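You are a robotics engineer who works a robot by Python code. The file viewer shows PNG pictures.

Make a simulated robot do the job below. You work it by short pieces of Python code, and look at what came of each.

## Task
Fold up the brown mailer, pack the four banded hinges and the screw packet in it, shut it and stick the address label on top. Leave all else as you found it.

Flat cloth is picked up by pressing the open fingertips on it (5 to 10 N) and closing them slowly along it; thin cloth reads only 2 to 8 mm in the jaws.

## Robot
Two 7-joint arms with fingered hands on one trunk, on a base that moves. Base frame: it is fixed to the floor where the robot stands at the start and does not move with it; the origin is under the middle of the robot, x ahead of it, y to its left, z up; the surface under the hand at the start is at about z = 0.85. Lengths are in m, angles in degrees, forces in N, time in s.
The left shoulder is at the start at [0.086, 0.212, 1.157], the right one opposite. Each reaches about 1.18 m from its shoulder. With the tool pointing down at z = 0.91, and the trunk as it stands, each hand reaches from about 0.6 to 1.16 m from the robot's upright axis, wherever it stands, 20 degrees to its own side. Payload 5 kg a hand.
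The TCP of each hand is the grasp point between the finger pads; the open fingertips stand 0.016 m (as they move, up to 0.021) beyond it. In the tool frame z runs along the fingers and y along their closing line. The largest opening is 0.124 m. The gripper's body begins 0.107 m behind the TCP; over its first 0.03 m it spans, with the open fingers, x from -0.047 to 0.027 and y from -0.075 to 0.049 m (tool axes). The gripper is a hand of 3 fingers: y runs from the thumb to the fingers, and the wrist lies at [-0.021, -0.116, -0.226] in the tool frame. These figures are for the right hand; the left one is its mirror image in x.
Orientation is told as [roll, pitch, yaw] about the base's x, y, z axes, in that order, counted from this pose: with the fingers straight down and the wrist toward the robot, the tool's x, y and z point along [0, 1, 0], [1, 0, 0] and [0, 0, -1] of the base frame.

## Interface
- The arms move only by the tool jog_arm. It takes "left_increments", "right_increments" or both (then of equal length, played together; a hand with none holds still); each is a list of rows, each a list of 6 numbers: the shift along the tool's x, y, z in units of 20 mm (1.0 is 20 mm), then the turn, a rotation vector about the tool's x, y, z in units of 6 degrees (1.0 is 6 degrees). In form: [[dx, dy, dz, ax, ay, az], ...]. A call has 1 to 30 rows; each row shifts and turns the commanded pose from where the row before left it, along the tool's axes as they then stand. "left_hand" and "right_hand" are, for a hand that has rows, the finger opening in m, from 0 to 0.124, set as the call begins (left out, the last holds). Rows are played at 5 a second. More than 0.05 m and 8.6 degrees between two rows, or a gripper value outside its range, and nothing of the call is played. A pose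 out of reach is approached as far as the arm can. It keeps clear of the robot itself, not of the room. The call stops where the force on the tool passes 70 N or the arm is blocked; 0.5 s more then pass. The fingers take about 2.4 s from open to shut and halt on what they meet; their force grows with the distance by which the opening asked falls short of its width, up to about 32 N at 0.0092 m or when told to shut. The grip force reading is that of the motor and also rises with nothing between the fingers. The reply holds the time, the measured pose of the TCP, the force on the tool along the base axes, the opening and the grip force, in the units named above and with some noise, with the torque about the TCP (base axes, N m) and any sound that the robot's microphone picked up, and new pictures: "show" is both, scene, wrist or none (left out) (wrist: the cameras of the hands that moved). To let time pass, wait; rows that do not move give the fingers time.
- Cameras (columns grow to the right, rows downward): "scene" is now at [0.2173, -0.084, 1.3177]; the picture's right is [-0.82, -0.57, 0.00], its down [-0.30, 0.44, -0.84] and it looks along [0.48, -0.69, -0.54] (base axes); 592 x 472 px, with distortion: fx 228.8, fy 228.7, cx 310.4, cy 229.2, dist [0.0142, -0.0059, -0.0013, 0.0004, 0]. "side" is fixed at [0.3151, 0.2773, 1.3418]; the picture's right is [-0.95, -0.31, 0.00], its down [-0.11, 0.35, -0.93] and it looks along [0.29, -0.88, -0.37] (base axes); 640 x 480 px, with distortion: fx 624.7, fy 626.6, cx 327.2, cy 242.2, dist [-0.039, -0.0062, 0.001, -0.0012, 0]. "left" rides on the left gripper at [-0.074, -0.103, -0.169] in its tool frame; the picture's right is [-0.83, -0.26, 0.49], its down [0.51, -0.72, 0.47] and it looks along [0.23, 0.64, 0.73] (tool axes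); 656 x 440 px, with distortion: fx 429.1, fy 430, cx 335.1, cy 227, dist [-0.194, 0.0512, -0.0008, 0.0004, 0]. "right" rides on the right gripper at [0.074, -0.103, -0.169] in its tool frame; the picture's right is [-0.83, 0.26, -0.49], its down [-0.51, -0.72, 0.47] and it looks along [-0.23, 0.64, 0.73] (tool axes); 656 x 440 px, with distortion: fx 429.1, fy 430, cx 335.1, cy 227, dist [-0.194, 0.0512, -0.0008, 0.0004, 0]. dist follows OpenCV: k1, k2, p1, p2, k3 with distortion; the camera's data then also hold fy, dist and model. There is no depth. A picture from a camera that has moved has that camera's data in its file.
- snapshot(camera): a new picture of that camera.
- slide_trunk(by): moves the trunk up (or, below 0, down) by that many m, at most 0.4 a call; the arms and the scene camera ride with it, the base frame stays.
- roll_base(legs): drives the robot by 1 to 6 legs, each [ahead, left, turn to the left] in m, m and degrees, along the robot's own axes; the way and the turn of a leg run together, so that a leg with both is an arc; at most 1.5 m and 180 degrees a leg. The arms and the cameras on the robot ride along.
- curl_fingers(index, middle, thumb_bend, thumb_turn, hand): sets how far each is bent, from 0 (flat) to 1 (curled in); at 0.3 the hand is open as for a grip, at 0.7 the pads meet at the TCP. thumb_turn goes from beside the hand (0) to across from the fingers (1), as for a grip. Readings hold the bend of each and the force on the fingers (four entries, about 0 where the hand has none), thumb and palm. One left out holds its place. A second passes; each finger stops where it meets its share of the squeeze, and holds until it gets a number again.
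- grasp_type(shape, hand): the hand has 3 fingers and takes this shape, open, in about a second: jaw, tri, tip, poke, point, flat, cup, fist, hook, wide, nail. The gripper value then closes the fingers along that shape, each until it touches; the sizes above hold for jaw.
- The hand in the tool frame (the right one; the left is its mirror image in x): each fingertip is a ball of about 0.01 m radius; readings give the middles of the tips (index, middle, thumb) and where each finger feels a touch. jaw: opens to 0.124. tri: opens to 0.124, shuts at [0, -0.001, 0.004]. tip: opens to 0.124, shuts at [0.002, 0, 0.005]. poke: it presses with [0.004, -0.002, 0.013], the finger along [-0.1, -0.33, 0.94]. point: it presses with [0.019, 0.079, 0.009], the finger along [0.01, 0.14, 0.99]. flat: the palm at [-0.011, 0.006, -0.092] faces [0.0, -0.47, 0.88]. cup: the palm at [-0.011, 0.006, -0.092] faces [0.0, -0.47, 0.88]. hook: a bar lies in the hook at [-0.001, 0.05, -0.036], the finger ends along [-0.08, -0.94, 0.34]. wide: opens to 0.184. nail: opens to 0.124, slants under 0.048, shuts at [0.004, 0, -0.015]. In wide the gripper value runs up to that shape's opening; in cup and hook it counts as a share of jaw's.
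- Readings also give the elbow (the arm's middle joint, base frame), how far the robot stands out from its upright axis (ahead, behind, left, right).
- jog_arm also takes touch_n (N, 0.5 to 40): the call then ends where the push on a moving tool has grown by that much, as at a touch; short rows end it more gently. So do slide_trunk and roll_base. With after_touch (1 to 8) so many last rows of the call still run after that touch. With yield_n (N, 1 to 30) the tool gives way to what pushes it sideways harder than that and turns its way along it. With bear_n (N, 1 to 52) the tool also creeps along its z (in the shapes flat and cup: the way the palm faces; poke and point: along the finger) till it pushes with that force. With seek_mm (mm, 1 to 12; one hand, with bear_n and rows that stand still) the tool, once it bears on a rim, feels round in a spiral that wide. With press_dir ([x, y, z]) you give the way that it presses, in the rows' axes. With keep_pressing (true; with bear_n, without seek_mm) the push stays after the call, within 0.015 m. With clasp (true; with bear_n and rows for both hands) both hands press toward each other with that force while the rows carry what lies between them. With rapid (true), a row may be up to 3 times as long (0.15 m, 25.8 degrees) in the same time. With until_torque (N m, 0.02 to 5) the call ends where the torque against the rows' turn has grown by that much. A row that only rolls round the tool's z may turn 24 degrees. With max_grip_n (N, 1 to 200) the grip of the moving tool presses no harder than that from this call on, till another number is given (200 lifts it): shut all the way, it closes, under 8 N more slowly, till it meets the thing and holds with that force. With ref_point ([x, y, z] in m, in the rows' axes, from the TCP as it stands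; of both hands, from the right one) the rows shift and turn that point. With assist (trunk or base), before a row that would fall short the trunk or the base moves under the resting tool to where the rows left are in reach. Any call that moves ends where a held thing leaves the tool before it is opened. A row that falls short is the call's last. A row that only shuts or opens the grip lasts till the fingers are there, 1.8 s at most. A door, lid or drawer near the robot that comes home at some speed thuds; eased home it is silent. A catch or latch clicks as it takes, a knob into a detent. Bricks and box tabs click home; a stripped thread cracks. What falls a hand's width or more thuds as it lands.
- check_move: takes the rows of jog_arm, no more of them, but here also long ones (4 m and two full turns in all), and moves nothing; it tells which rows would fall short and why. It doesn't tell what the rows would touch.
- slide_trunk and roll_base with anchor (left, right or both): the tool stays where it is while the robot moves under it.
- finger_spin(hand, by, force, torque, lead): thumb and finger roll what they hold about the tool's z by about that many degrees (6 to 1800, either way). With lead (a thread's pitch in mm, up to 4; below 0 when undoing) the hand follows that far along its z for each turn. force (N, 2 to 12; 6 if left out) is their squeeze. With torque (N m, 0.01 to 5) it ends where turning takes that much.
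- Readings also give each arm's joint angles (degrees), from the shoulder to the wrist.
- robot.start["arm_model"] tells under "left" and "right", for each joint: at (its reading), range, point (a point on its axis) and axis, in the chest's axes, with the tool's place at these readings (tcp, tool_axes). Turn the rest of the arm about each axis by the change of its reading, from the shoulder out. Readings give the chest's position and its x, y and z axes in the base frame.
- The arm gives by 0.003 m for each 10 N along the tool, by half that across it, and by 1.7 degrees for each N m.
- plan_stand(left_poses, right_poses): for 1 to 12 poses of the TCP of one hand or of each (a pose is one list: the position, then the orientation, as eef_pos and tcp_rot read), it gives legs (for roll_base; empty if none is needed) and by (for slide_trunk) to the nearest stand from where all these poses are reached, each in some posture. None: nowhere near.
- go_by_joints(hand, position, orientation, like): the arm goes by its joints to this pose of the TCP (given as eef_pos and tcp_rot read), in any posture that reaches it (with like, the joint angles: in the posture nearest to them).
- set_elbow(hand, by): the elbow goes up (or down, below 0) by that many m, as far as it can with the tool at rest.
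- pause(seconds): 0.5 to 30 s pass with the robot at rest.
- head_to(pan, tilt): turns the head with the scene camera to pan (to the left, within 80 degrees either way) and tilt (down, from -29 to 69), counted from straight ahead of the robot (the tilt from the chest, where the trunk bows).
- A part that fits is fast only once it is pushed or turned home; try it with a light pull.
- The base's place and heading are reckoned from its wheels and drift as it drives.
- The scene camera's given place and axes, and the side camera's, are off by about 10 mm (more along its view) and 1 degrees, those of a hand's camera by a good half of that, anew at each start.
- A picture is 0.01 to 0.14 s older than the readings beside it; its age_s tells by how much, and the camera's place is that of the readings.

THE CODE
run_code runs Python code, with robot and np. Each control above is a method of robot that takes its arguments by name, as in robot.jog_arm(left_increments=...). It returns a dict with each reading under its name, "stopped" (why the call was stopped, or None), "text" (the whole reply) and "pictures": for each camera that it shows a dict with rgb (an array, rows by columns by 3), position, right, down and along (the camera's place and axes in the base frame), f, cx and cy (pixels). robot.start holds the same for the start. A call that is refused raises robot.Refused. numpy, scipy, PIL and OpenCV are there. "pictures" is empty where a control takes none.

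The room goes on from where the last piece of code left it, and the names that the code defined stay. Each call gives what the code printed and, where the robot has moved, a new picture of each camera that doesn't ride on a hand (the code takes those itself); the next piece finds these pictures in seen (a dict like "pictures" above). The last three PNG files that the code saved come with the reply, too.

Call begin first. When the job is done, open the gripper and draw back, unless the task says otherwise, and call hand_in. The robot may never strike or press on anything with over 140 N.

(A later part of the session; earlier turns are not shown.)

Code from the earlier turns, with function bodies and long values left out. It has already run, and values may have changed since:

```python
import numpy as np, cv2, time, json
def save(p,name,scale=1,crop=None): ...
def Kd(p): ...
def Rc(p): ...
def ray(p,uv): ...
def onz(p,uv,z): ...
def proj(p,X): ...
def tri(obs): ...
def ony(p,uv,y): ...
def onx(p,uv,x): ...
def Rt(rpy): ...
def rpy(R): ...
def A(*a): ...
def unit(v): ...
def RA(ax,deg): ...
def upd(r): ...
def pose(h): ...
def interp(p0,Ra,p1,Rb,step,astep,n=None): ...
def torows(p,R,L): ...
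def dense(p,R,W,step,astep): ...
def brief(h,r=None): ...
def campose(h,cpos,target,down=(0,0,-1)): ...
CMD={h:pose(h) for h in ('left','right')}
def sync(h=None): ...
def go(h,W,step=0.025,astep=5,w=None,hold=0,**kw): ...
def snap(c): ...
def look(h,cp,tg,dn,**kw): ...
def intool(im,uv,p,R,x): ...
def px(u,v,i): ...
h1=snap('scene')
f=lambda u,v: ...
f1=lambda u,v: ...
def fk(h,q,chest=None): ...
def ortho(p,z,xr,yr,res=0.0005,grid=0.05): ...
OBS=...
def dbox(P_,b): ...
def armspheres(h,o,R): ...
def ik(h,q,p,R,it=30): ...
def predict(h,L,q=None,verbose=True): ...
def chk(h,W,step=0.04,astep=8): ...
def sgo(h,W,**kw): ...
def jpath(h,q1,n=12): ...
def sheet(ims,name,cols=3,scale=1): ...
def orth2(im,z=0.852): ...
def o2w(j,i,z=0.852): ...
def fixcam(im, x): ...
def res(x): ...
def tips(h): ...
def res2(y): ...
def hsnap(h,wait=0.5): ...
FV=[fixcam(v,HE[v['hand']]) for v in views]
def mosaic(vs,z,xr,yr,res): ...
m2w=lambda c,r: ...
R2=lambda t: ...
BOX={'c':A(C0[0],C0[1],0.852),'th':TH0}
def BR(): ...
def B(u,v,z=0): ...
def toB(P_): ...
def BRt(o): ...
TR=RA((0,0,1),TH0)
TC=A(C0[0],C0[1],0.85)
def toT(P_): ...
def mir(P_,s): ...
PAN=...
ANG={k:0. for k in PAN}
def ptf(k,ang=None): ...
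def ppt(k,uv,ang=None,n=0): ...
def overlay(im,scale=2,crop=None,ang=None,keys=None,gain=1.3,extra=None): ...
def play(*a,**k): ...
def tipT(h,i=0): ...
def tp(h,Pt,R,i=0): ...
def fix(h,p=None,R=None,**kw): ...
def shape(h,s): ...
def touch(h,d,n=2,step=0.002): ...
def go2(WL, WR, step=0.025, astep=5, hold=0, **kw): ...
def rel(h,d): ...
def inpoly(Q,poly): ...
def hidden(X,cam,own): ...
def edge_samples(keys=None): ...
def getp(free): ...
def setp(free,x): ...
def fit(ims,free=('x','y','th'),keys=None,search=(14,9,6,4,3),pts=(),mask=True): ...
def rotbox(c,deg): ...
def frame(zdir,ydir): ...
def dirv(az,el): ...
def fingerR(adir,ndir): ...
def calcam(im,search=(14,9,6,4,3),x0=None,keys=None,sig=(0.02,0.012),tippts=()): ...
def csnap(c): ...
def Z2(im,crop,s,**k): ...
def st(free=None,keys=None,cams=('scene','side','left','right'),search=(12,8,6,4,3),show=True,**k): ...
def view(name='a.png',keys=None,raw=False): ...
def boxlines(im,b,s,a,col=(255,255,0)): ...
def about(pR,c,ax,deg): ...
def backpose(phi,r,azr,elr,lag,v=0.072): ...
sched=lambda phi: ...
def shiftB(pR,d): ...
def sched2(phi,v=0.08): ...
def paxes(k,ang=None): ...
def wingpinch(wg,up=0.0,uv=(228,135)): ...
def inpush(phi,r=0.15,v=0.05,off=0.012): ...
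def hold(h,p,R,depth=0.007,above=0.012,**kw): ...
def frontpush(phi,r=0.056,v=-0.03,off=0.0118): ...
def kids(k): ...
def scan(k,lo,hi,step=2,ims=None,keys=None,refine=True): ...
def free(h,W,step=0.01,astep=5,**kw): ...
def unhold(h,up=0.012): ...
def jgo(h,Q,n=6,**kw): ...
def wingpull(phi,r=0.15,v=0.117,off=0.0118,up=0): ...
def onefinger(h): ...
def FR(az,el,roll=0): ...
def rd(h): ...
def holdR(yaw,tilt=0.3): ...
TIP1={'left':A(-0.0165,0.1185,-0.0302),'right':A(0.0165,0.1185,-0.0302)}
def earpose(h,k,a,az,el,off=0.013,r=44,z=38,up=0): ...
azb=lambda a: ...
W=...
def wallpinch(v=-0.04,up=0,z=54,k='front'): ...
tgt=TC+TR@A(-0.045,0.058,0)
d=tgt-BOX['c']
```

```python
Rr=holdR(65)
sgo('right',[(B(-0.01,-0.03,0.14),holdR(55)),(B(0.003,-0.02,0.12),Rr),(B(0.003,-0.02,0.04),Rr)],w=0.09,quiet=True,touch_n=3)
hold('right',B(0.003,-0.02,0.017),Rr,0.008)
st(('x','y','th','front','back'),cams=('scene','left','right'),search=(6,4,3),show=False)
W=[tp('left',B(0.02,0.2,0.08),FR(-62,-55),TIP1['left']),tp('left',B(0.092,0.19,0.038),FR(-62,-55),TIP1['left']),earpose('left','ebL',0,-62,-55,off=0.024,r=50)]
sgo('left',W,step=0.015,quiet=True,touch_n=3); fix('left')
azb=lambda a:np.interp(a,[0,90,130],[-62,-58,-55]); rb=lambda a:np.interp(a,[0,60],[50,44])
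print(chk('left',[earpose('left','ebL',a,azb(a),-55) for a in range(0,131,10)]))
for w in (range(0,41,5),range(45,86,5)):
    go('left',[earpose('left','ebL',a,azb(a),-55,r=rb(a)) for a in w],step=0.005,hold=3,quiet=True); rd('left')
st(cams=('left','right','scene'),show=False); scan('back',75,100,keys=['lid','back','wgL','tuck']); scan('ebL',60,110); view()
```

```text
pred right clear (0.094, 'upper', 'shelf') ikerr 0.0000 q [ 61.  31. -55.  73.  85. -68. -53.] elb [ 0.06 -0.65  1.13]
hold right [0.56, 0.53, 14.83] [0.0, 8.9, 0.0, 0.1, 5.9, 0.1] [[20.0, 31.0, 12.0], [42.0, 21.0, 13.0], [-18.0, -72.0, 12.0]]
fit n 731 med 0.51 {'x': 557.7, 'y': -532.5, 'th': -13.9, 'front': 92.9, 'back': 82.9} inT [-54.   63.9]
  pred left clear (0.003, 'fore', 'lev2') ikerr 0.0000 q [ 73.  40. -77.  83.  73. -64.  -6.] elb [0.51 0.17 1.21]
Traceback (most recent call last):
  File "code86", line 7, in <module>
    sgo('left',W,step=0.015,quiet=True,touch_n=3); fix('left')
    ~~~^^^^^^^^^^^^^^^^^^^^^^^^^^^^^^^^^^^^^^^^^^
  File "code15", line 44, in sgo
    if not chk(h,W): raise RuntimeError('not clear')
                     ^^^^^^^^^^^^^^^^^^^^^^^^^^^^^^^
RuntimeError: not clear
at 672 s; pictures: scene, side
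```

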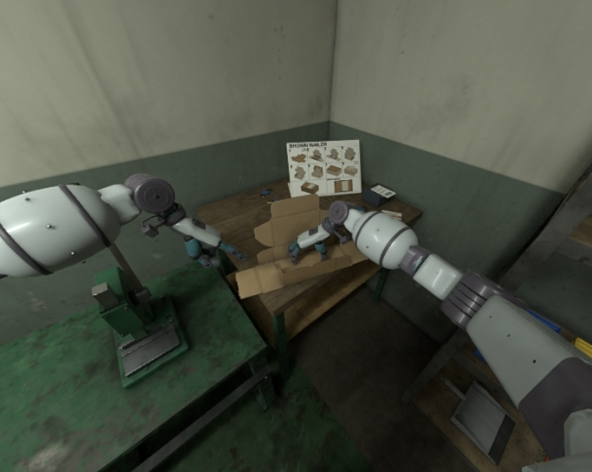

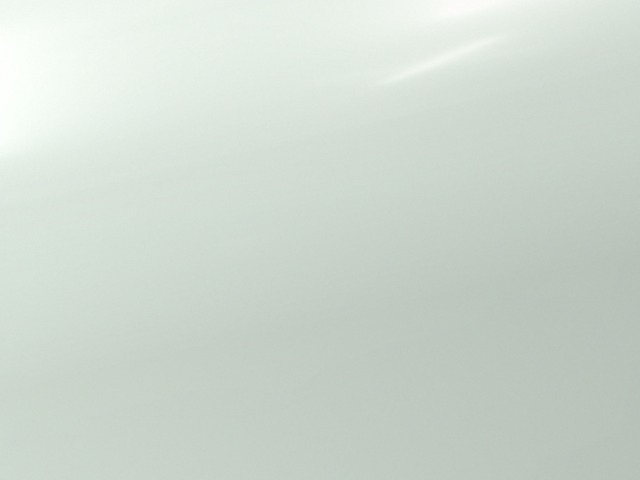

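```python
Lv=ony(FV[4],[(405.4,61.4),(514,27)],-0.008); print(Lv)
hs=csnap('scene'); print(ony(hs,[(69,185),(100,225),(139,288)],-0.008))
d=unit(Lv[1]-Lv[0]); print([ (z,(Lv[0]+d*(z-Lv[0][2])/d[2]).round(3)) for z in (1.0,1.1,1.2,1.25)])
print(proj(hs,[Lv[0]+d*t for t in (0,0.1,0.2,0.3,0.4)]), proj(h1,[Lv[0]+d*t for t in (0,0.1,0.2,0.3,0.4)]))
```

```text
[[ 0.7229 -0.008   0.9255]
 [ 0.7752 -0.008   1.0946]]
[[ 0.8    -0.008   1.2562]
 [ 0.823  -0.008   1.1195]
 [ 0.7676 -0.008   0.8887]]
[(1.0, array([ 0.746, -0.008,  1.   ])), (1.1, array([ 0.777, -0.008,  1.1  ])), (1.2, array([ 0.808, -0.008,  1.2  ])), (1.25, array([ 0.823, -0.008,  1.25 ]))]
[[135.8479 290.4656]
 [119.6624 263.7751]
 [101.2551 233.4542]
 [ 80.1801 198.6976]
 [ 55.9501 158.4986]] [[312.9156 278.3388]
 [313.0205 252.7712]
 [313.1374 225.152 ]
 [313.2686 195.186 ]
 [313.4164 162.5137]]
at 672 s; pictures: none, as the robot has not moved
```

```python
for k in ('lev2','lev3'): del OBS[k]
OBS['lev1']=((0.68,-0.035,0.84),(0.77,0.02,0.97))
for i,z in enumerate(np.arange(0.97,1.27,0.03)):
    x=0.746+(z+0.015-1.0)*0.31; OBS['lv%d'%i]=((x-0.024,-0.026,z),(x+0.024,0.01,z+0.03))
W=[tp('left',B(0.02,0.2,0.08),FR(-58,-55),TIP1['left']),tp('left',B(0.09,0.186,0.038),FR(-58,-55),TIP1['left']),earpose('left','ebL',0,-58,-55,off=0.024,r=50)]
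sgo('left',W,step=0.015,quiet=True,touch_n=3); fix('left')
azb=lambda a:np.interp(a,[0,90,130],[-58,-58,-55]); rb=lambda a:np.interp(a,[0,60],[50,44])
print(chk('left',[earpose('left','ebL',a,azb(a),-55) for a in range(0,131,10)]))
for w in (range(0,41,5),range(45,86,5)):
    go('left',[earpose('left','ebL',a,azb(a),-55,r=rb(a)) for a in w],step=0.005,hold=3,quiet=True); rd('left')
st(cams=('left','right','scene'),show=False); scan('back',75,100,keys=['lid','back','wgL','tuck']); scan('ebL',60,110); view()
```

```text
pred left clear (0.056, 'fore', 'lv4') ikerr 0.0000 q [ 73.  41. -78.  85.  71. -64.  -0.] elb [0.5  0.17 1.21]
  pred left clear (0.074, 'fore', 'lv4') ikerr 0.0002 q [ 72.  38. -79.  95.  63. -67.  16.] elb [0.5  0.15 1.2 ]
True
left [1.23, 0.18, -0.04] [0.9, 0.0, 0.1, 0.1, 0.0, 0.0] [[-0.0249, 0.106, -0.0449], None, None]
left [0.21, 1.01, -0.19] [1.2, 0.0, 0.0, 0.0, 0.0, 0.1] [[-0.0264, 0.1329, -0.0349], None, None]
scan back [(85, np.float64(0.111)), (83, np.float64(0.111)), (81, np.float64(0.104)), (87, np.float64(0.103))] fit n 124 med 0.50 {'back': 84.0} inT [-54.   63.9]
scan ebL [(92, np.float64(0.124)), (94, np.float64(0.12)), (90, np.float64(0.116)), (96, np.float64(0.11))] fit n 74 med 0.97 {'ebL': 92.9} inT [-54.   63.9]
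at 688 s; pictures: scene, side, a.png
```

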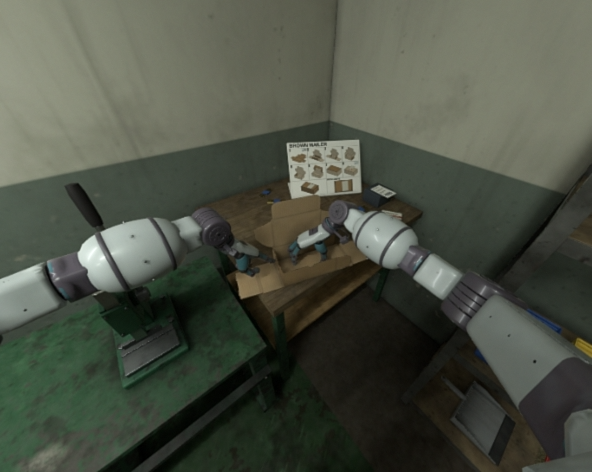

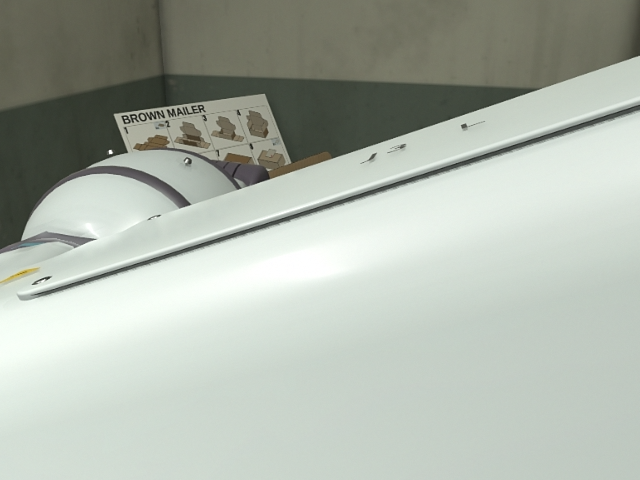

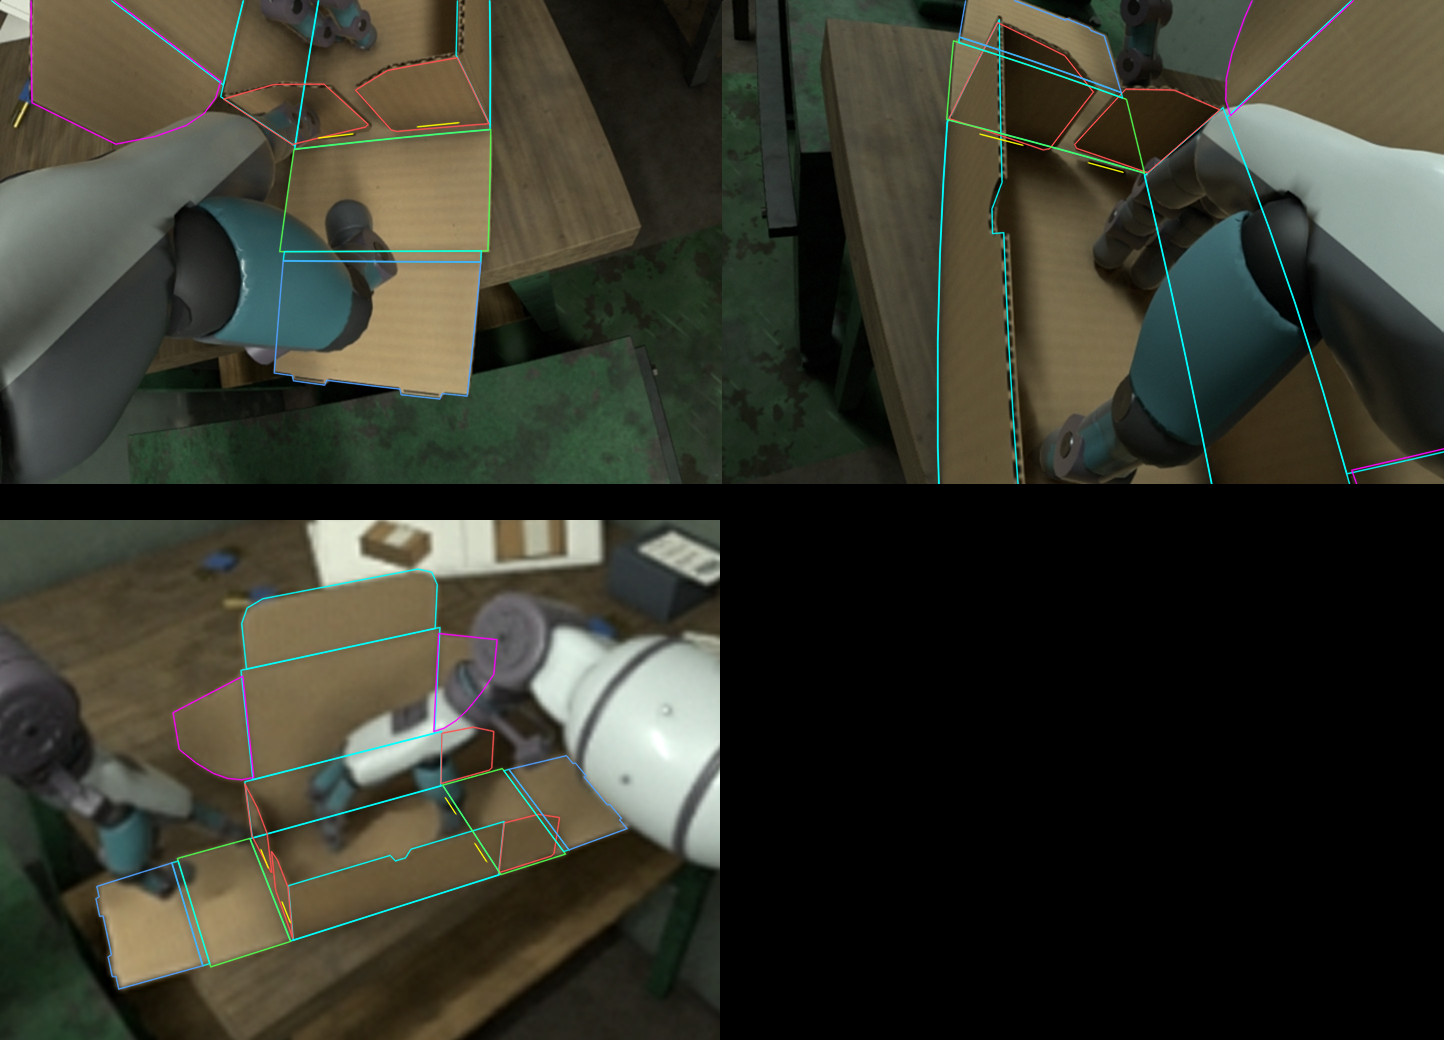

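```python
go('left',[earpose('left','ebL',a,azb(a),-55) for a in range(90,121,5)],step=0.005,hold=3,quiet=True); rd('left')
st(cams=('left','right'),show=False); scan('ebL',105,145); view('b.png')
go('left',[earpose('left','ebL',a,azb(a),-55) for a in (110,95,80,65)],step=0.008,hold=1,quiet=True)
st(cams=('left','right'),show=False); scan('back',75,100,keys=['lid','back','wgL','tuck']); scan('ebL',65,110); scan('efL',75,105); view()
```

```text
left [0.05, 0.96, -0.12] [0.9, 0.0, 0.0, 0.0, 0.1, 0.0] [[-0.0193, 0.1355, -0.039], None, None]
scan ebL [(125, np.float64(0.062)), (123, np.float64(0.06)), (117, np.float64(0.056)), (119, np.float64(0.055))] fit n 17 med 1.45 {'ebL': 125.1} inT [-54.   63.9]
scan back [(75, np.float64(0.081)), (77, np.float64(0.063)), (81, np.float64(0.028)), (83, np.float64(0.028))] fit n 23 med 0.50 {'back': 75.6} inT [-54.   63.9]
scan ebL [(85, np.float64(0.105)), (83, np.float64(0.104)), (87, np.float64(0.096)), (81, np.float64(0.094))] fit n 50 med 0.82 {'ebL': 83.7} inT [-54.   63.9]
scan efL [(93, np.float64(0.095)), (91, np.float64(0.094)), (95, np.float64(0.092)), (97, np.float64(0.083))] fit n 53 med 0.94 {'efL': 93.2} inT [-54.   63.9]
at 693 s; pictures: scene, side, b.png, a.png
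```

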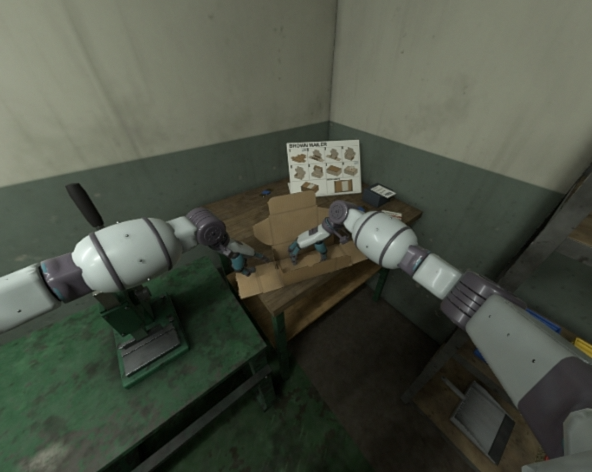

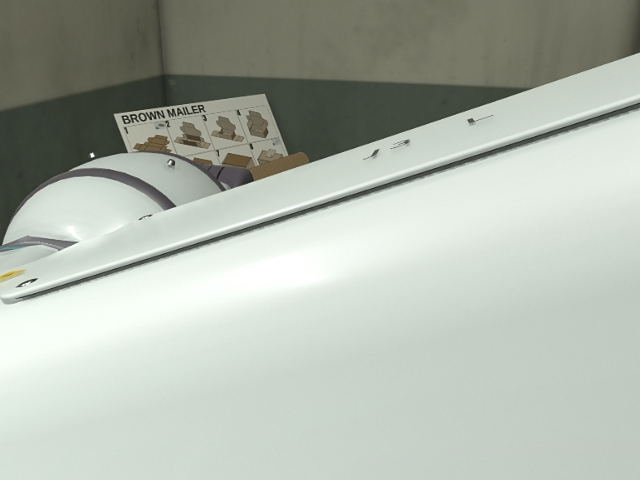

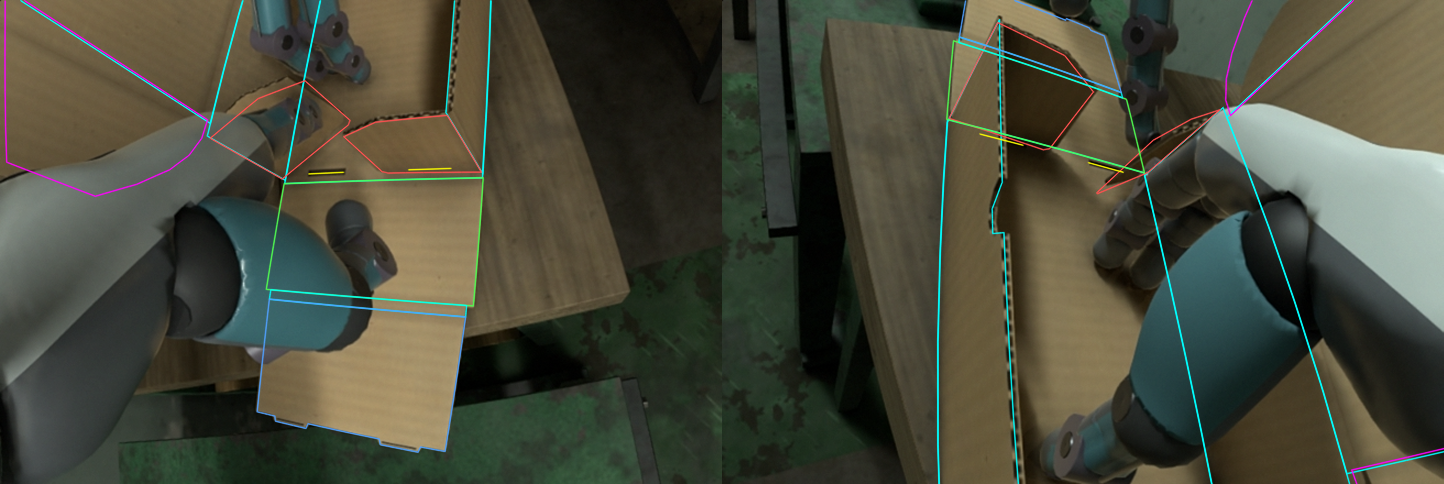

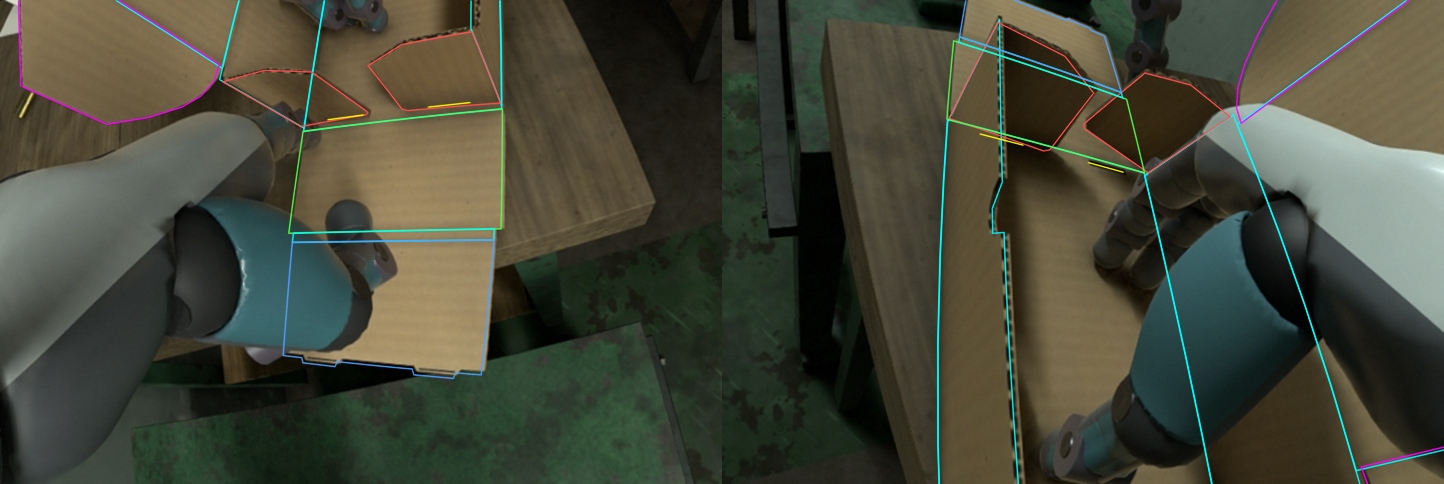

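```python
sgo('left',[rel('left',BR()@A(-0.02,0.03,0.02)),rel('left',BR()@A(-0.05,0.05,0.14))],quiet=True)
unhold('right'); sgo('right',[rel('right',(0,0,0.1)),(B(-0.09,-0.2,0.2),BRt((0,0,50)))],quiet=True,touch_n=4)
shape('left','jaw'); onefinger('right')
def holdL(yaw,tilt=0.3): return BRt((0,0,yaw))@RA((1,0,0),tilt)
Rl=holdL(-65)
sgo('left',[(B(-0.02,0.08,0.17),holdL(-55)),(B(0.003,0.012,0.13),Rl)],w=0.09,quiet=True)
st(('x','y','th','front','back'),cams=('scene','left','right'),search=(8,6,4,3),show=False)
Rl=holdL(-65); go('left',[(B(0.003,0.012,0.04),Rl)],step=0.012,quiet=True,touch_n=3)
hold('left',B(0.003,0.012,0.017),Rl,0.008)
sgo('right',[earpose('right','efR',0,80,-55,off=0.03,up=0.1),earpose('right','efR',0,80,-55,off=0.024,r=50)],quiet=True); fix('right'); brief('right')
print(chk('right',[earpose('right','efR',a,80,-55) for a in range(0,131,10)]))
st(('x','y','th','front','back'),cams=('scene','left','right'),search=(6,4,3))
```

```text
pred left clear (0.089, 'fore', 'ram') ikerr 0.0000 q [ 78.  53. -74. 111.  74. -75.  13.] elb [0.5  0.26 1.27]
  pred right clear (0.027, 'fore', 'shelf') ikerr 0.0000 q [ 61.  53. -44.  90.  91. -73. -40.] elb [-0.09 -0.73  1.2 ]
left jaw [[-0.0087, 0.0686, 0.0051], [0.0159, 0.0718, 0.0049], [-0.0006, -0.0729, 0.0018]]
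right [[0.015, 0.1181, -0.0305], [-0.0141, -0.0094, -0.07], [0.0231, 0.0358, -0.0322]]
  pred left clear (0.138, 'upper', 'ram') ikerr 0.0000 q [ 76.  25. -75.  87.  63. -56.  10.] elb [0.51 0.03 1.2 ]
fit n 908 med 0.50 {'x': 557.0, 'y': -533.8, 'th': -14.2, 'front': 92.9, 'back': 74.1} inT [-54.7  62.7]
hold left [-0.18, -0.06, 13.09] [0.0, 9.7, 0.1, 0.0, 3.8, 0.1] [[20.0, -42.0, 13.0], [42.0, -33.0, 14.0], [-18.0, 61.0, 13.0]]
  pred right clear (0.022, 'fore', 'shelf') ikerr 0.0000 q [ 64.  45. -56.  69.  84. -84. -79.] elb [-0.03 -0.71  1.18]
right pos [0.3971, -0.7815, 0.8979] rot [-0.1, 17.3, 66.1] F [0.6, -0.5, 0.9] w 0.0669 ff [0.0, 0.1, 0.0, 0.0, 0.0, 0.0] elb [-0.027, -0.7105, 1.1756] q [63.2, 44.5, -55.2, 68.9, 83.5, -84.2, -79.1] 
  pred right clear (0.047, 'fore', 'shelf') ikerr 0.0002 q [ 67.  35. -57.  62.  81. -84. -76.] elb [ 0.05 -0.68  1.17]
True
fit n 633 med 0.50 {'x': 557.1, 'y': -534.6, 'th': -14.0, 'front': 93.0, 'back': 75.4} inT [-54.7  61.9]
at 734 s; pictures: scene, side, a.png
```

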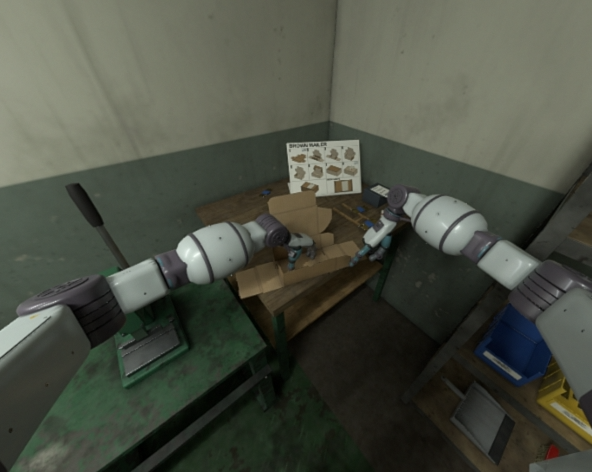

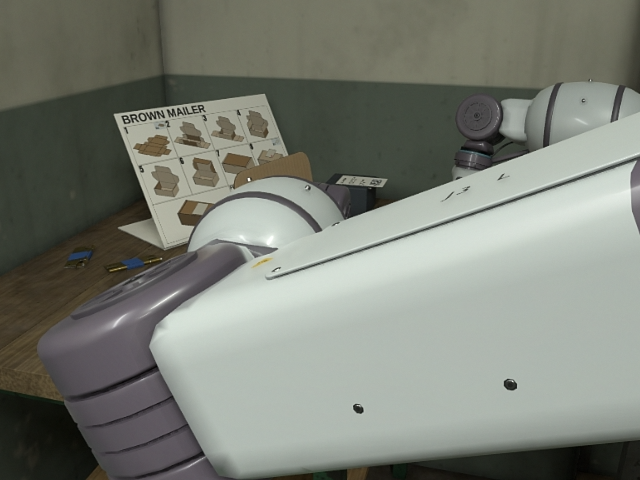

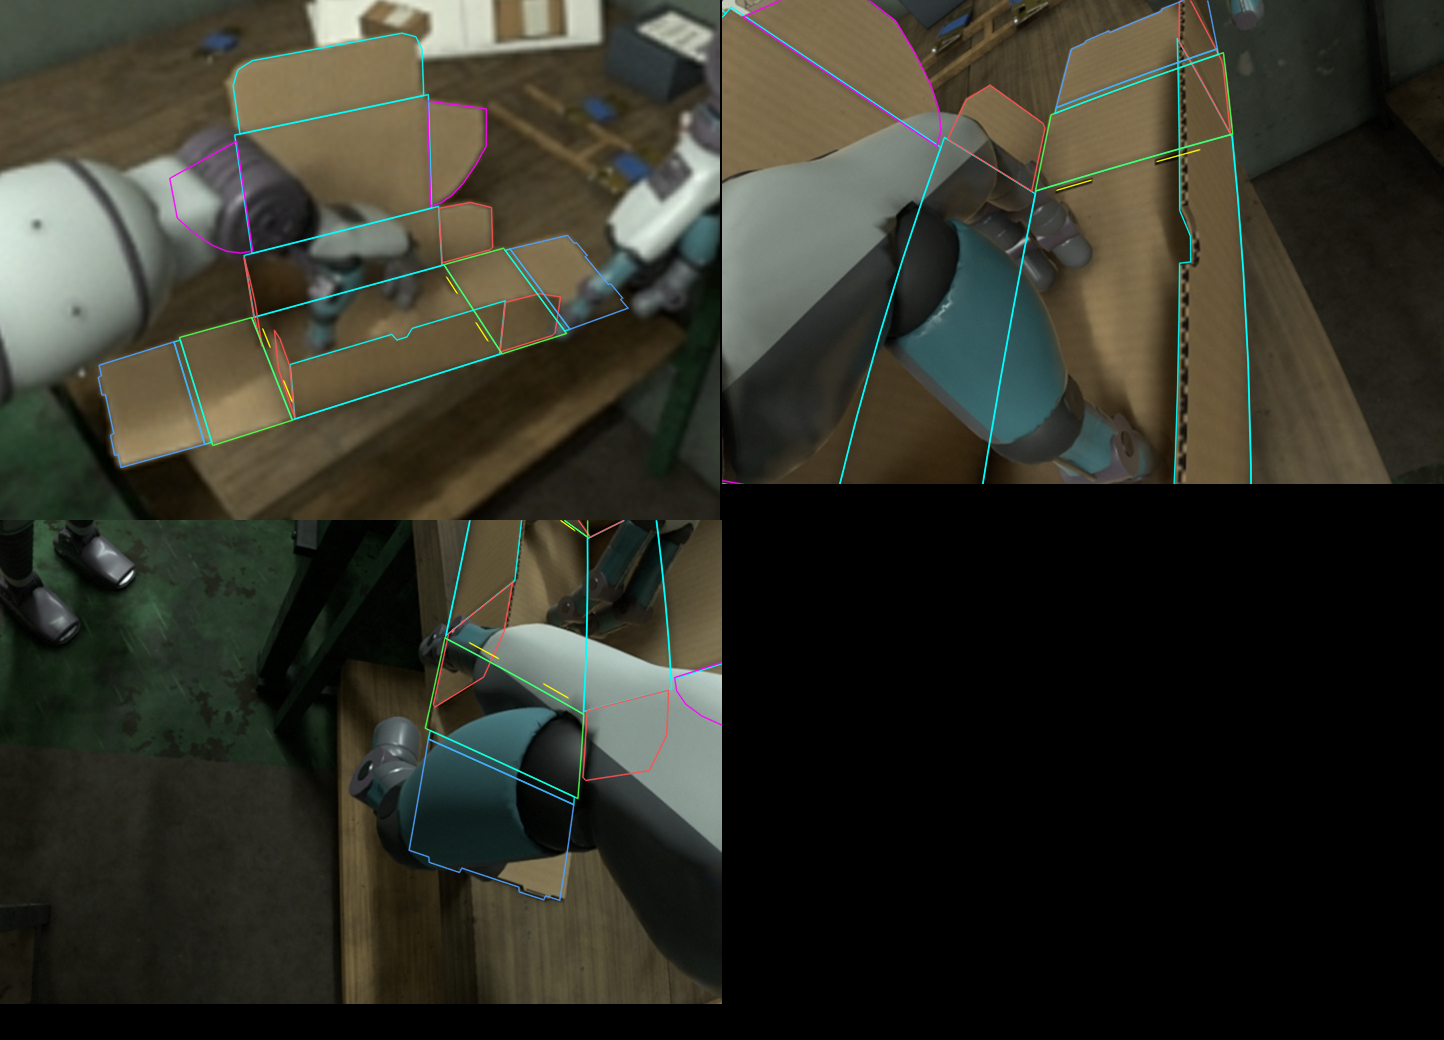

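```python
import inspect
print(PAN); print(ANG,BOX); print(OBS)
st()
brief('left');brief('right')
```

```text
{'base': (None, None, None, [(-67.3, -107.5), (67.3, -107.5), (67.3, 107.5), (-67.3, 107.5)]), 'front': ('base', (-67.3, 0), (0, 1, 0), [(-67.3, 105), (-139, 105), (-139, 10), (-130, 5), (-130, -5), (-139, -10), (-139, -105), (-67.3, -105)]), 'back': ('base', (67.3, 0), (0, -1, 0), [(67.3, 105), (139.4, 105), (139.4, -105), (67.3, -105)]), 'lid': ('back', (139.4, 0), (0, -1, 0), [(139.4, 97), (268.6, 97), (268.6, -97), (139.4, -97)]), 'tuck': ('lid', (268.6, 0), (0, -1, 0), [(268.6, 92), (316, 92), (330, 86), (336, 72), (336, -72), (330, -86), (316, -92), (268.6, -92)]), 'efL': ('front', (0, 105.3), (1, 0, 0), [(-70.5, 105.3), (-70.5, 164), (-73, 167), (-122, 167), (-135, 142), (-137, 105.3)]), 'ebL': ('back', (0, 105.3), (1, 0, 0), [(70.5, 105.3), (70.5, 164), (73, 167), (122, 167), (134.5, 142), (137, 105.3)]), 'owL': ('base', (0, 107.5), (1, 0, 0), [(-67.7, 107.5), (-67.7, 180.8), (67.7, 180.8), (67.7, 107.5)]), 'stL': ('owL', (0, 180.8), (1, 0, 0), [(-64, 180.8), (-64, 187), (64, 187), (64, 180.8)]), 'iwL': ('stL', (0, 187), (1, 0, 0), [(-64, 187), (-60.6, 259), (-47, 259), (-46, 262), (-24, 262), (-23, 259), (23, 259), (24, 262), (46, 262), (47, 259), (60.6, 259), (64, 187)]), 'wgL': ('lid', (0, 96), (1, 0, 0), [(142, 96), (143, 108), (149, 121), (159.5, 133.6), (177, 148), (197.3, 161), (239.5, 161), (262, 96)]), 'efR': ('front', (0, -105.3), (-1, 0, 0), [(-70.5, -105.3), (-70.5, -164), (-73, -167), (-122, -167), (-135, -142), (-137, -105.3)]), 'ebR': ('back', (0, -105.3), (-1, 0, 0), [(70.5, -105.3), (70.5, -164), (73, -167), (122, -167), (134.5, -142), (137, -105.3)]), 'owR': ('base', (0, -107.5), (-1, 0, 0), [(-67.7, -107.5), (-67.7, -180.8), (67.7, -180.8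), (67.7, -107.5)]), 'stR': ('owR', (0, -180.8), (-1, 0, 0), [(-64, -180.8), (-64, -187), (64, -187), (64, -180.8)]), 'iwR': ('stR', (0, -187), (-1, 0, 0), [(-64, -187), (-60.6, -259), (-47, -259), (-46, -262), (-24, -262), (-23, -259), (23, -259), (24, -262), (46, -262), (47, -259), (60.6, -259), (64, -187)]), 'wgR': ('lid', (0, -96), (-1, 0, 0), [(142, -96), (143, -108), (149, -121), (159.5, -133.6), (177, -148), (197.3, -161), (239.5, -161), (262, -96)])}
{'base': 0.0, 'front': 92.95327191148793, 'back': 75.36007736677229, 'lid': 4, 'tuck': 0, 'efL': 93.23687091696375, 'ebL': 83.67044216899568, 'owL': 0.0, 'stL': 0.0, 'iwL': 0.0, 'wgL': 0, 'efR': 0.0, 'ebR': 0, 'owR': 0.0, 'stR': 0.0, 'iwR': 0.0, 'wgR': 0} {'c': array([ 0.5571, -0.5346,  0.852 ]), 'th': -14.002001566905932}
{'table': ((0.455, -1.25, 0.0), (1.3, -0.31, 0.85)), 'press': ((0.635, 0.01, 0.6), (0.89, 0.11, 0.985)), 'bench': ((0.42, -0.28, 0), (1.3, 0.8, 0.65)), 'shelf': ((-1.2, -1.3, 0), (0.07, -0.85, 1.8)), 'wall': ((-2, -1.5, 0), (2, -1.22, 2.5)), 'card': ((0.85, -1.2, 0.85), (1.2, -0.78, 1.14)), 'ram': ((0.64, 0.025, 0.9), (0.69, 0.075, 1.045)), 'lev1': ((0.68, -0.035, 0.84), (0.77, 0.02, 0.97)), 'lv0': ((np.float64(0.7173499999999999), -0.026, np.float64(0.97)), (np.float64(0.76535), 0.01, np.float64(1.0))), 'lv1': ((np.float64(0.7266499999999999), -0.026, np.float64(1.0)), (np.float64(0.77465), 0.01, np.float64(1.03))), 'lv2': ((np.float64(0.73595), -0.026, np.float64(1.03)), (np.float64(0.78395), 0.01, np.float64(1.06))), 'lv3': ((np.float64(0.74525), -0.026, np.float64(1.06)), (np.float64(0.79325), 0.01, np.float64(1.09))), 'lv4': ((np.float64(0.7545499999999999), -0.026, np.float64(1.09)), (np.float64(0.80255), 0.01, np.float64(1.12))), 'lv5': ((np.float64(0.76385), -0.026, np.float64(1.12)), (np.float64(0.8118500000000001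), 0.01, np.float64(1.1500000000000001))), 'lv6': ((np.float64(0.77315), -0.026, np.float64(1.1500000000000001)), (np.float64(0.82115), 0.01, np.float64(1.1800000000000002))), 'lv7': ((np.float64(0.78245), -0.026, np.float64(1.1800000000000002)), (np.float64(0.83045), 0.01, np.float64(1.2100000000000002))), 'lv8': ((np.float64(0.79175), -0.026, np.float64(1.2100000000000002)), (np.float64(0.83975), 0.01, np.float64(1.2400000000000002))), 'lv9': ((np.float64(0.80105), -0.026, np.float64(1.2400000000000002)), (np.float64(0.8490500000000001), 0.01, np.float64(1.2700000000000002))), 'lv10': ((np.float64(0.81035), -0.026, np.float64(1.2700000000000002)), (np.float64(0.8583500000000001), 0.01, np.float64(1.3000000000000003)))}
left pos [0.5643, -0.5236, 0.8683] rot [0.5, -0.5, -79.5] F [-2.4, 1.7, 13.8] w 0.0927 ff [0.0, 10.7, 0.0, 0.1, 3.1, 0.1] elb [0.4828, 0.0247, 1.1498] q [69.0, 22.7, -78.0, 79.3, 59.1, -47.4, 6.0] 
right pos [0.3971, -0.7815, 0.8979] rot [-0.1, 17.3, 66.1] F [0.6, -0.5, 0.9] w 0.0669 ff [0.0, 0.1, 0.0, 0.0, 0.0, 0.0] elb [-0.027, -0.7105, 1.1756] q [63.2, 44.5, -55.2, 68.9, 83.5, -84.2, -79.1]
at 734 s; pictures: a.png
```

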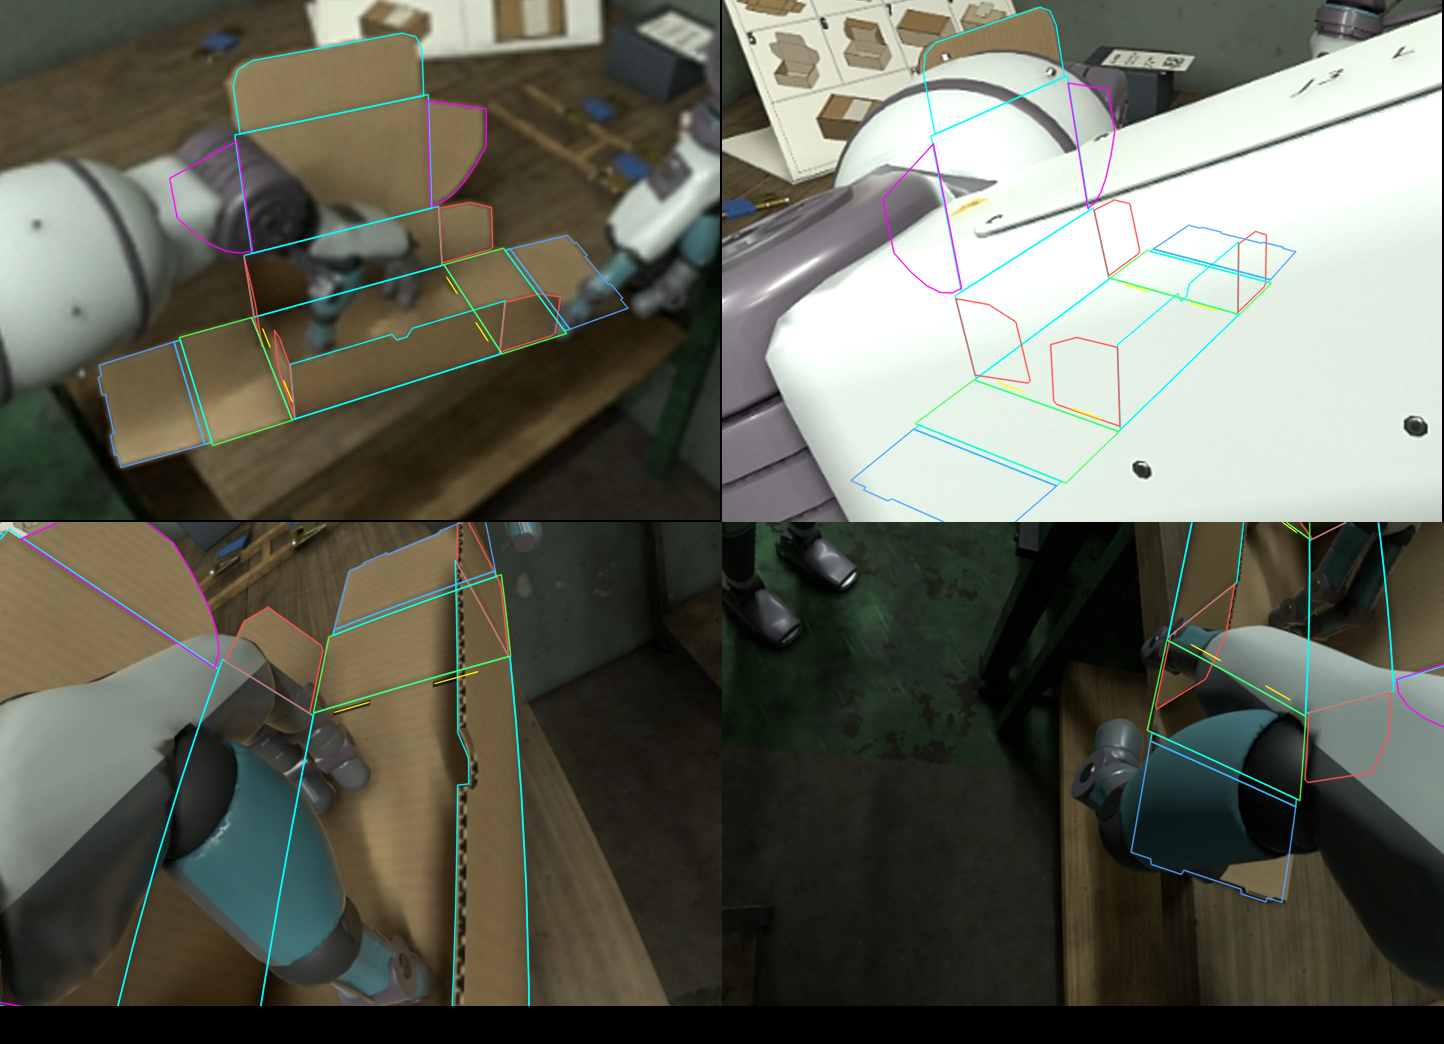

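```python
W=[earpose('right','efR',a,80,-55,r=np.interp(a,[0,90],[50,46])) for a in range(0,91,10)]
print(chk('right',W))
for w_ in W:
    r=go('right',[w_],step=0.008,quiet=True); print(r['right_force'],r['right_finger forces'],r['left_force'],r['stopped'])
    if r['stopped']: break
ANG['efR']=92
st()
print(toB(tips('right'))*1000)
```

```text
pred right clear (0.046, 'fore', 'shelf') ikerr 0.0002 q [ 68.  35. -57.  57.  81. -84. -81.] elb [ 0.06 -0.68  1.18]
True
[0.3, -0.1, -0.5] [0.0, 0.0, 0.1, 0.0, 0.0, 0.0] [0.2, 0.3, 14.5] None
[-0.4, 0.8, -0.9] [0.5, 0.0, 0.0, 0.1, 0.0, 0.1] [0.3, -0.7, 12.9] None
[-0.5, 0.8, 0.7] [0.7, 0.0, 0.0, 0.1, 0.0, 0.1] [1.0, -0.4, 12.9] None
[-1.2, -0.5, 0.3] [1.5, 0.0, 0.0, 0.0, 0.0, 0.0] [0.6, 0.5, 13.3] None
[-1.2, 0.4, -0.6] [1.2, 0.1, 0.0, 0.1, 0.1, 0.0] [0.2, -0.3, 12.5] None
[-1.0, -0.6, 0.4] [0.7, 0.0, 0.0, 0.0, 0.0, 0.1] [-0.5, 0.4, 13.4] None
[-1.1, -1.2, -0.3] [1.4, 0.0, 0.0, 0.0, 0.0, 0.1] [0.1, 0.2, 11.9] None
[-0.4, -0.7, 0.1] [1.2, 0.1, 0.0, 0.0, 0.0, 0.0] [0.5, 0.4, 12.1] None
[-0.4, -1.1, 0.7] [0.8, 0.1, 0.1, 0.0, 0.1, 0.0] [-0.7, 1.4, 12.2] None
[-1.4, -1.0, 0.0] [0.8, 0.0, 0.0, 0.1, 0.1, 0.0] [0.9, 1.0, 12.4] None
[[  -9.4956 -120.0912   35.2024]
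 [  -7.6685 -231.3788  111.7312]
 [ -38.782  -193.6606   62.0824]]
at 743 s; pictures: scene, side, a.png
```

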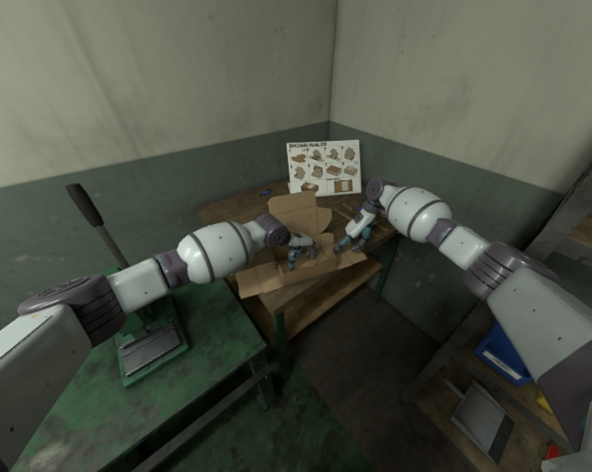

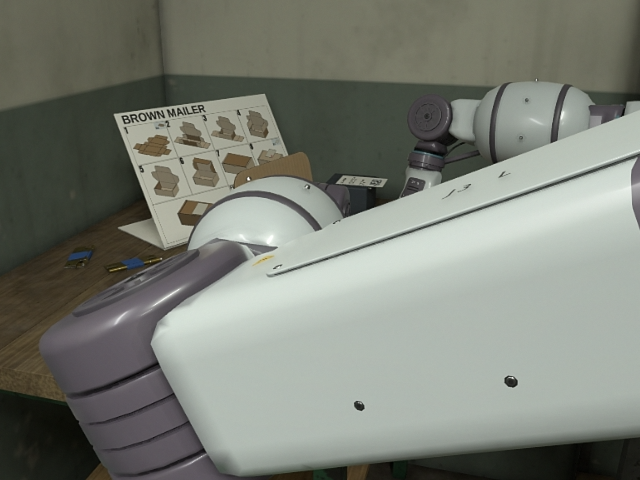

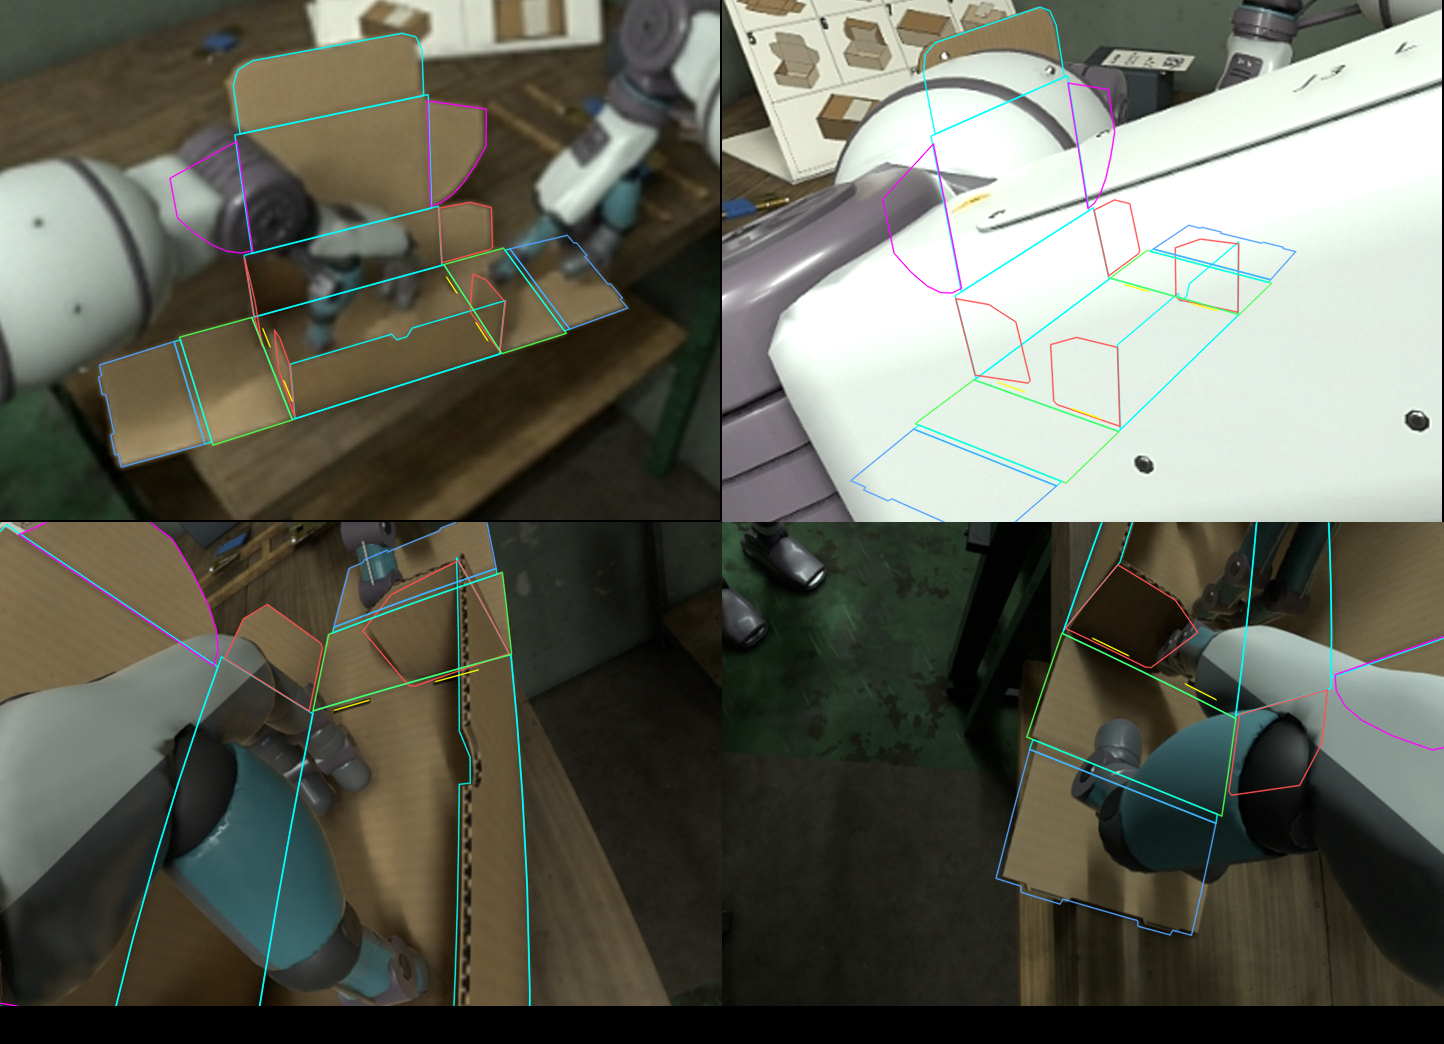

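```python
W=[earpose('right','efR',a,80,-55,r=np.interp(a,[90,120],[44,40])) for a in (98,106,114,120,125)]
print(chk('right',W))
for w_ in W:
    r=go('right',[w_],step=0.006,quiet=True); print(r['right_force'],r['right_finger forces'],r['left_force'],r['stopped'])
    if r['stopped']: break
ANG['efR']=124
st(show=False); print(scan('efR',100,140)); view('b.png')
go('right',[earpose('right','efR',a,80,-55,r=44) for a in (115,100,85,70,60)],step=0.008,quiet=True)
ANG['efR']=88
st(show=False); print(scan('efR',70,110)); view()
```

```text
pred right clear (0.106, 'upper', 'shelf') ikerr 0.0000 q [ 67.  35. -58.  61.  81. -84. -77.] elb [ 0.05 -0.68  1.17]
True
[0.2, -1.2, -0.6] [0.7, 0.0, 0.1, 0.1, 0.1, 0.0] [-0.7, 1.4, 12.5] None
[0.2, -1.3, -0.4] [0.8, 0.1, 0.0, 0.1, 0.0, 0.0] [-0.3, 1.2, 13.1] None
[-0.1, -0.8, 0.1] [0.8, 0.0, 0.1, 0.0, 0.1, 0.1] [-0.3, 1.4, 12.0] None
[0.1, -0.6, 0.1] [0.7, 0.1, 0.1, 0.0, 0.0, 0.0] [0.0, 1.6, 12.2] None
[0.2, -0.7, 0.1] [1.3, 0.1, 0.1, 0.0, 0.0, 0.0] [-0.9, 1.7, 13.3] None
scan efR [(126, np.float64(0.069)), (128, np.float64(0.069)), (140, np.float64(0.067)), (138, np.float64(0.067))] fit n 74 med 1.49 {'efR': 125.7} inT [-54.7  61.9]
None
scan efR [(98, np.float64(0.063)), (92, np.float64(0.061)), (96, np.float64(0.061)), (94, np.float64(0.061))] fit n 67 med 1.36 {'efR': 96.6} inT [-54.7  61.9]
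None
at 749 s; pictures: scene, side, b.png, a.png
```

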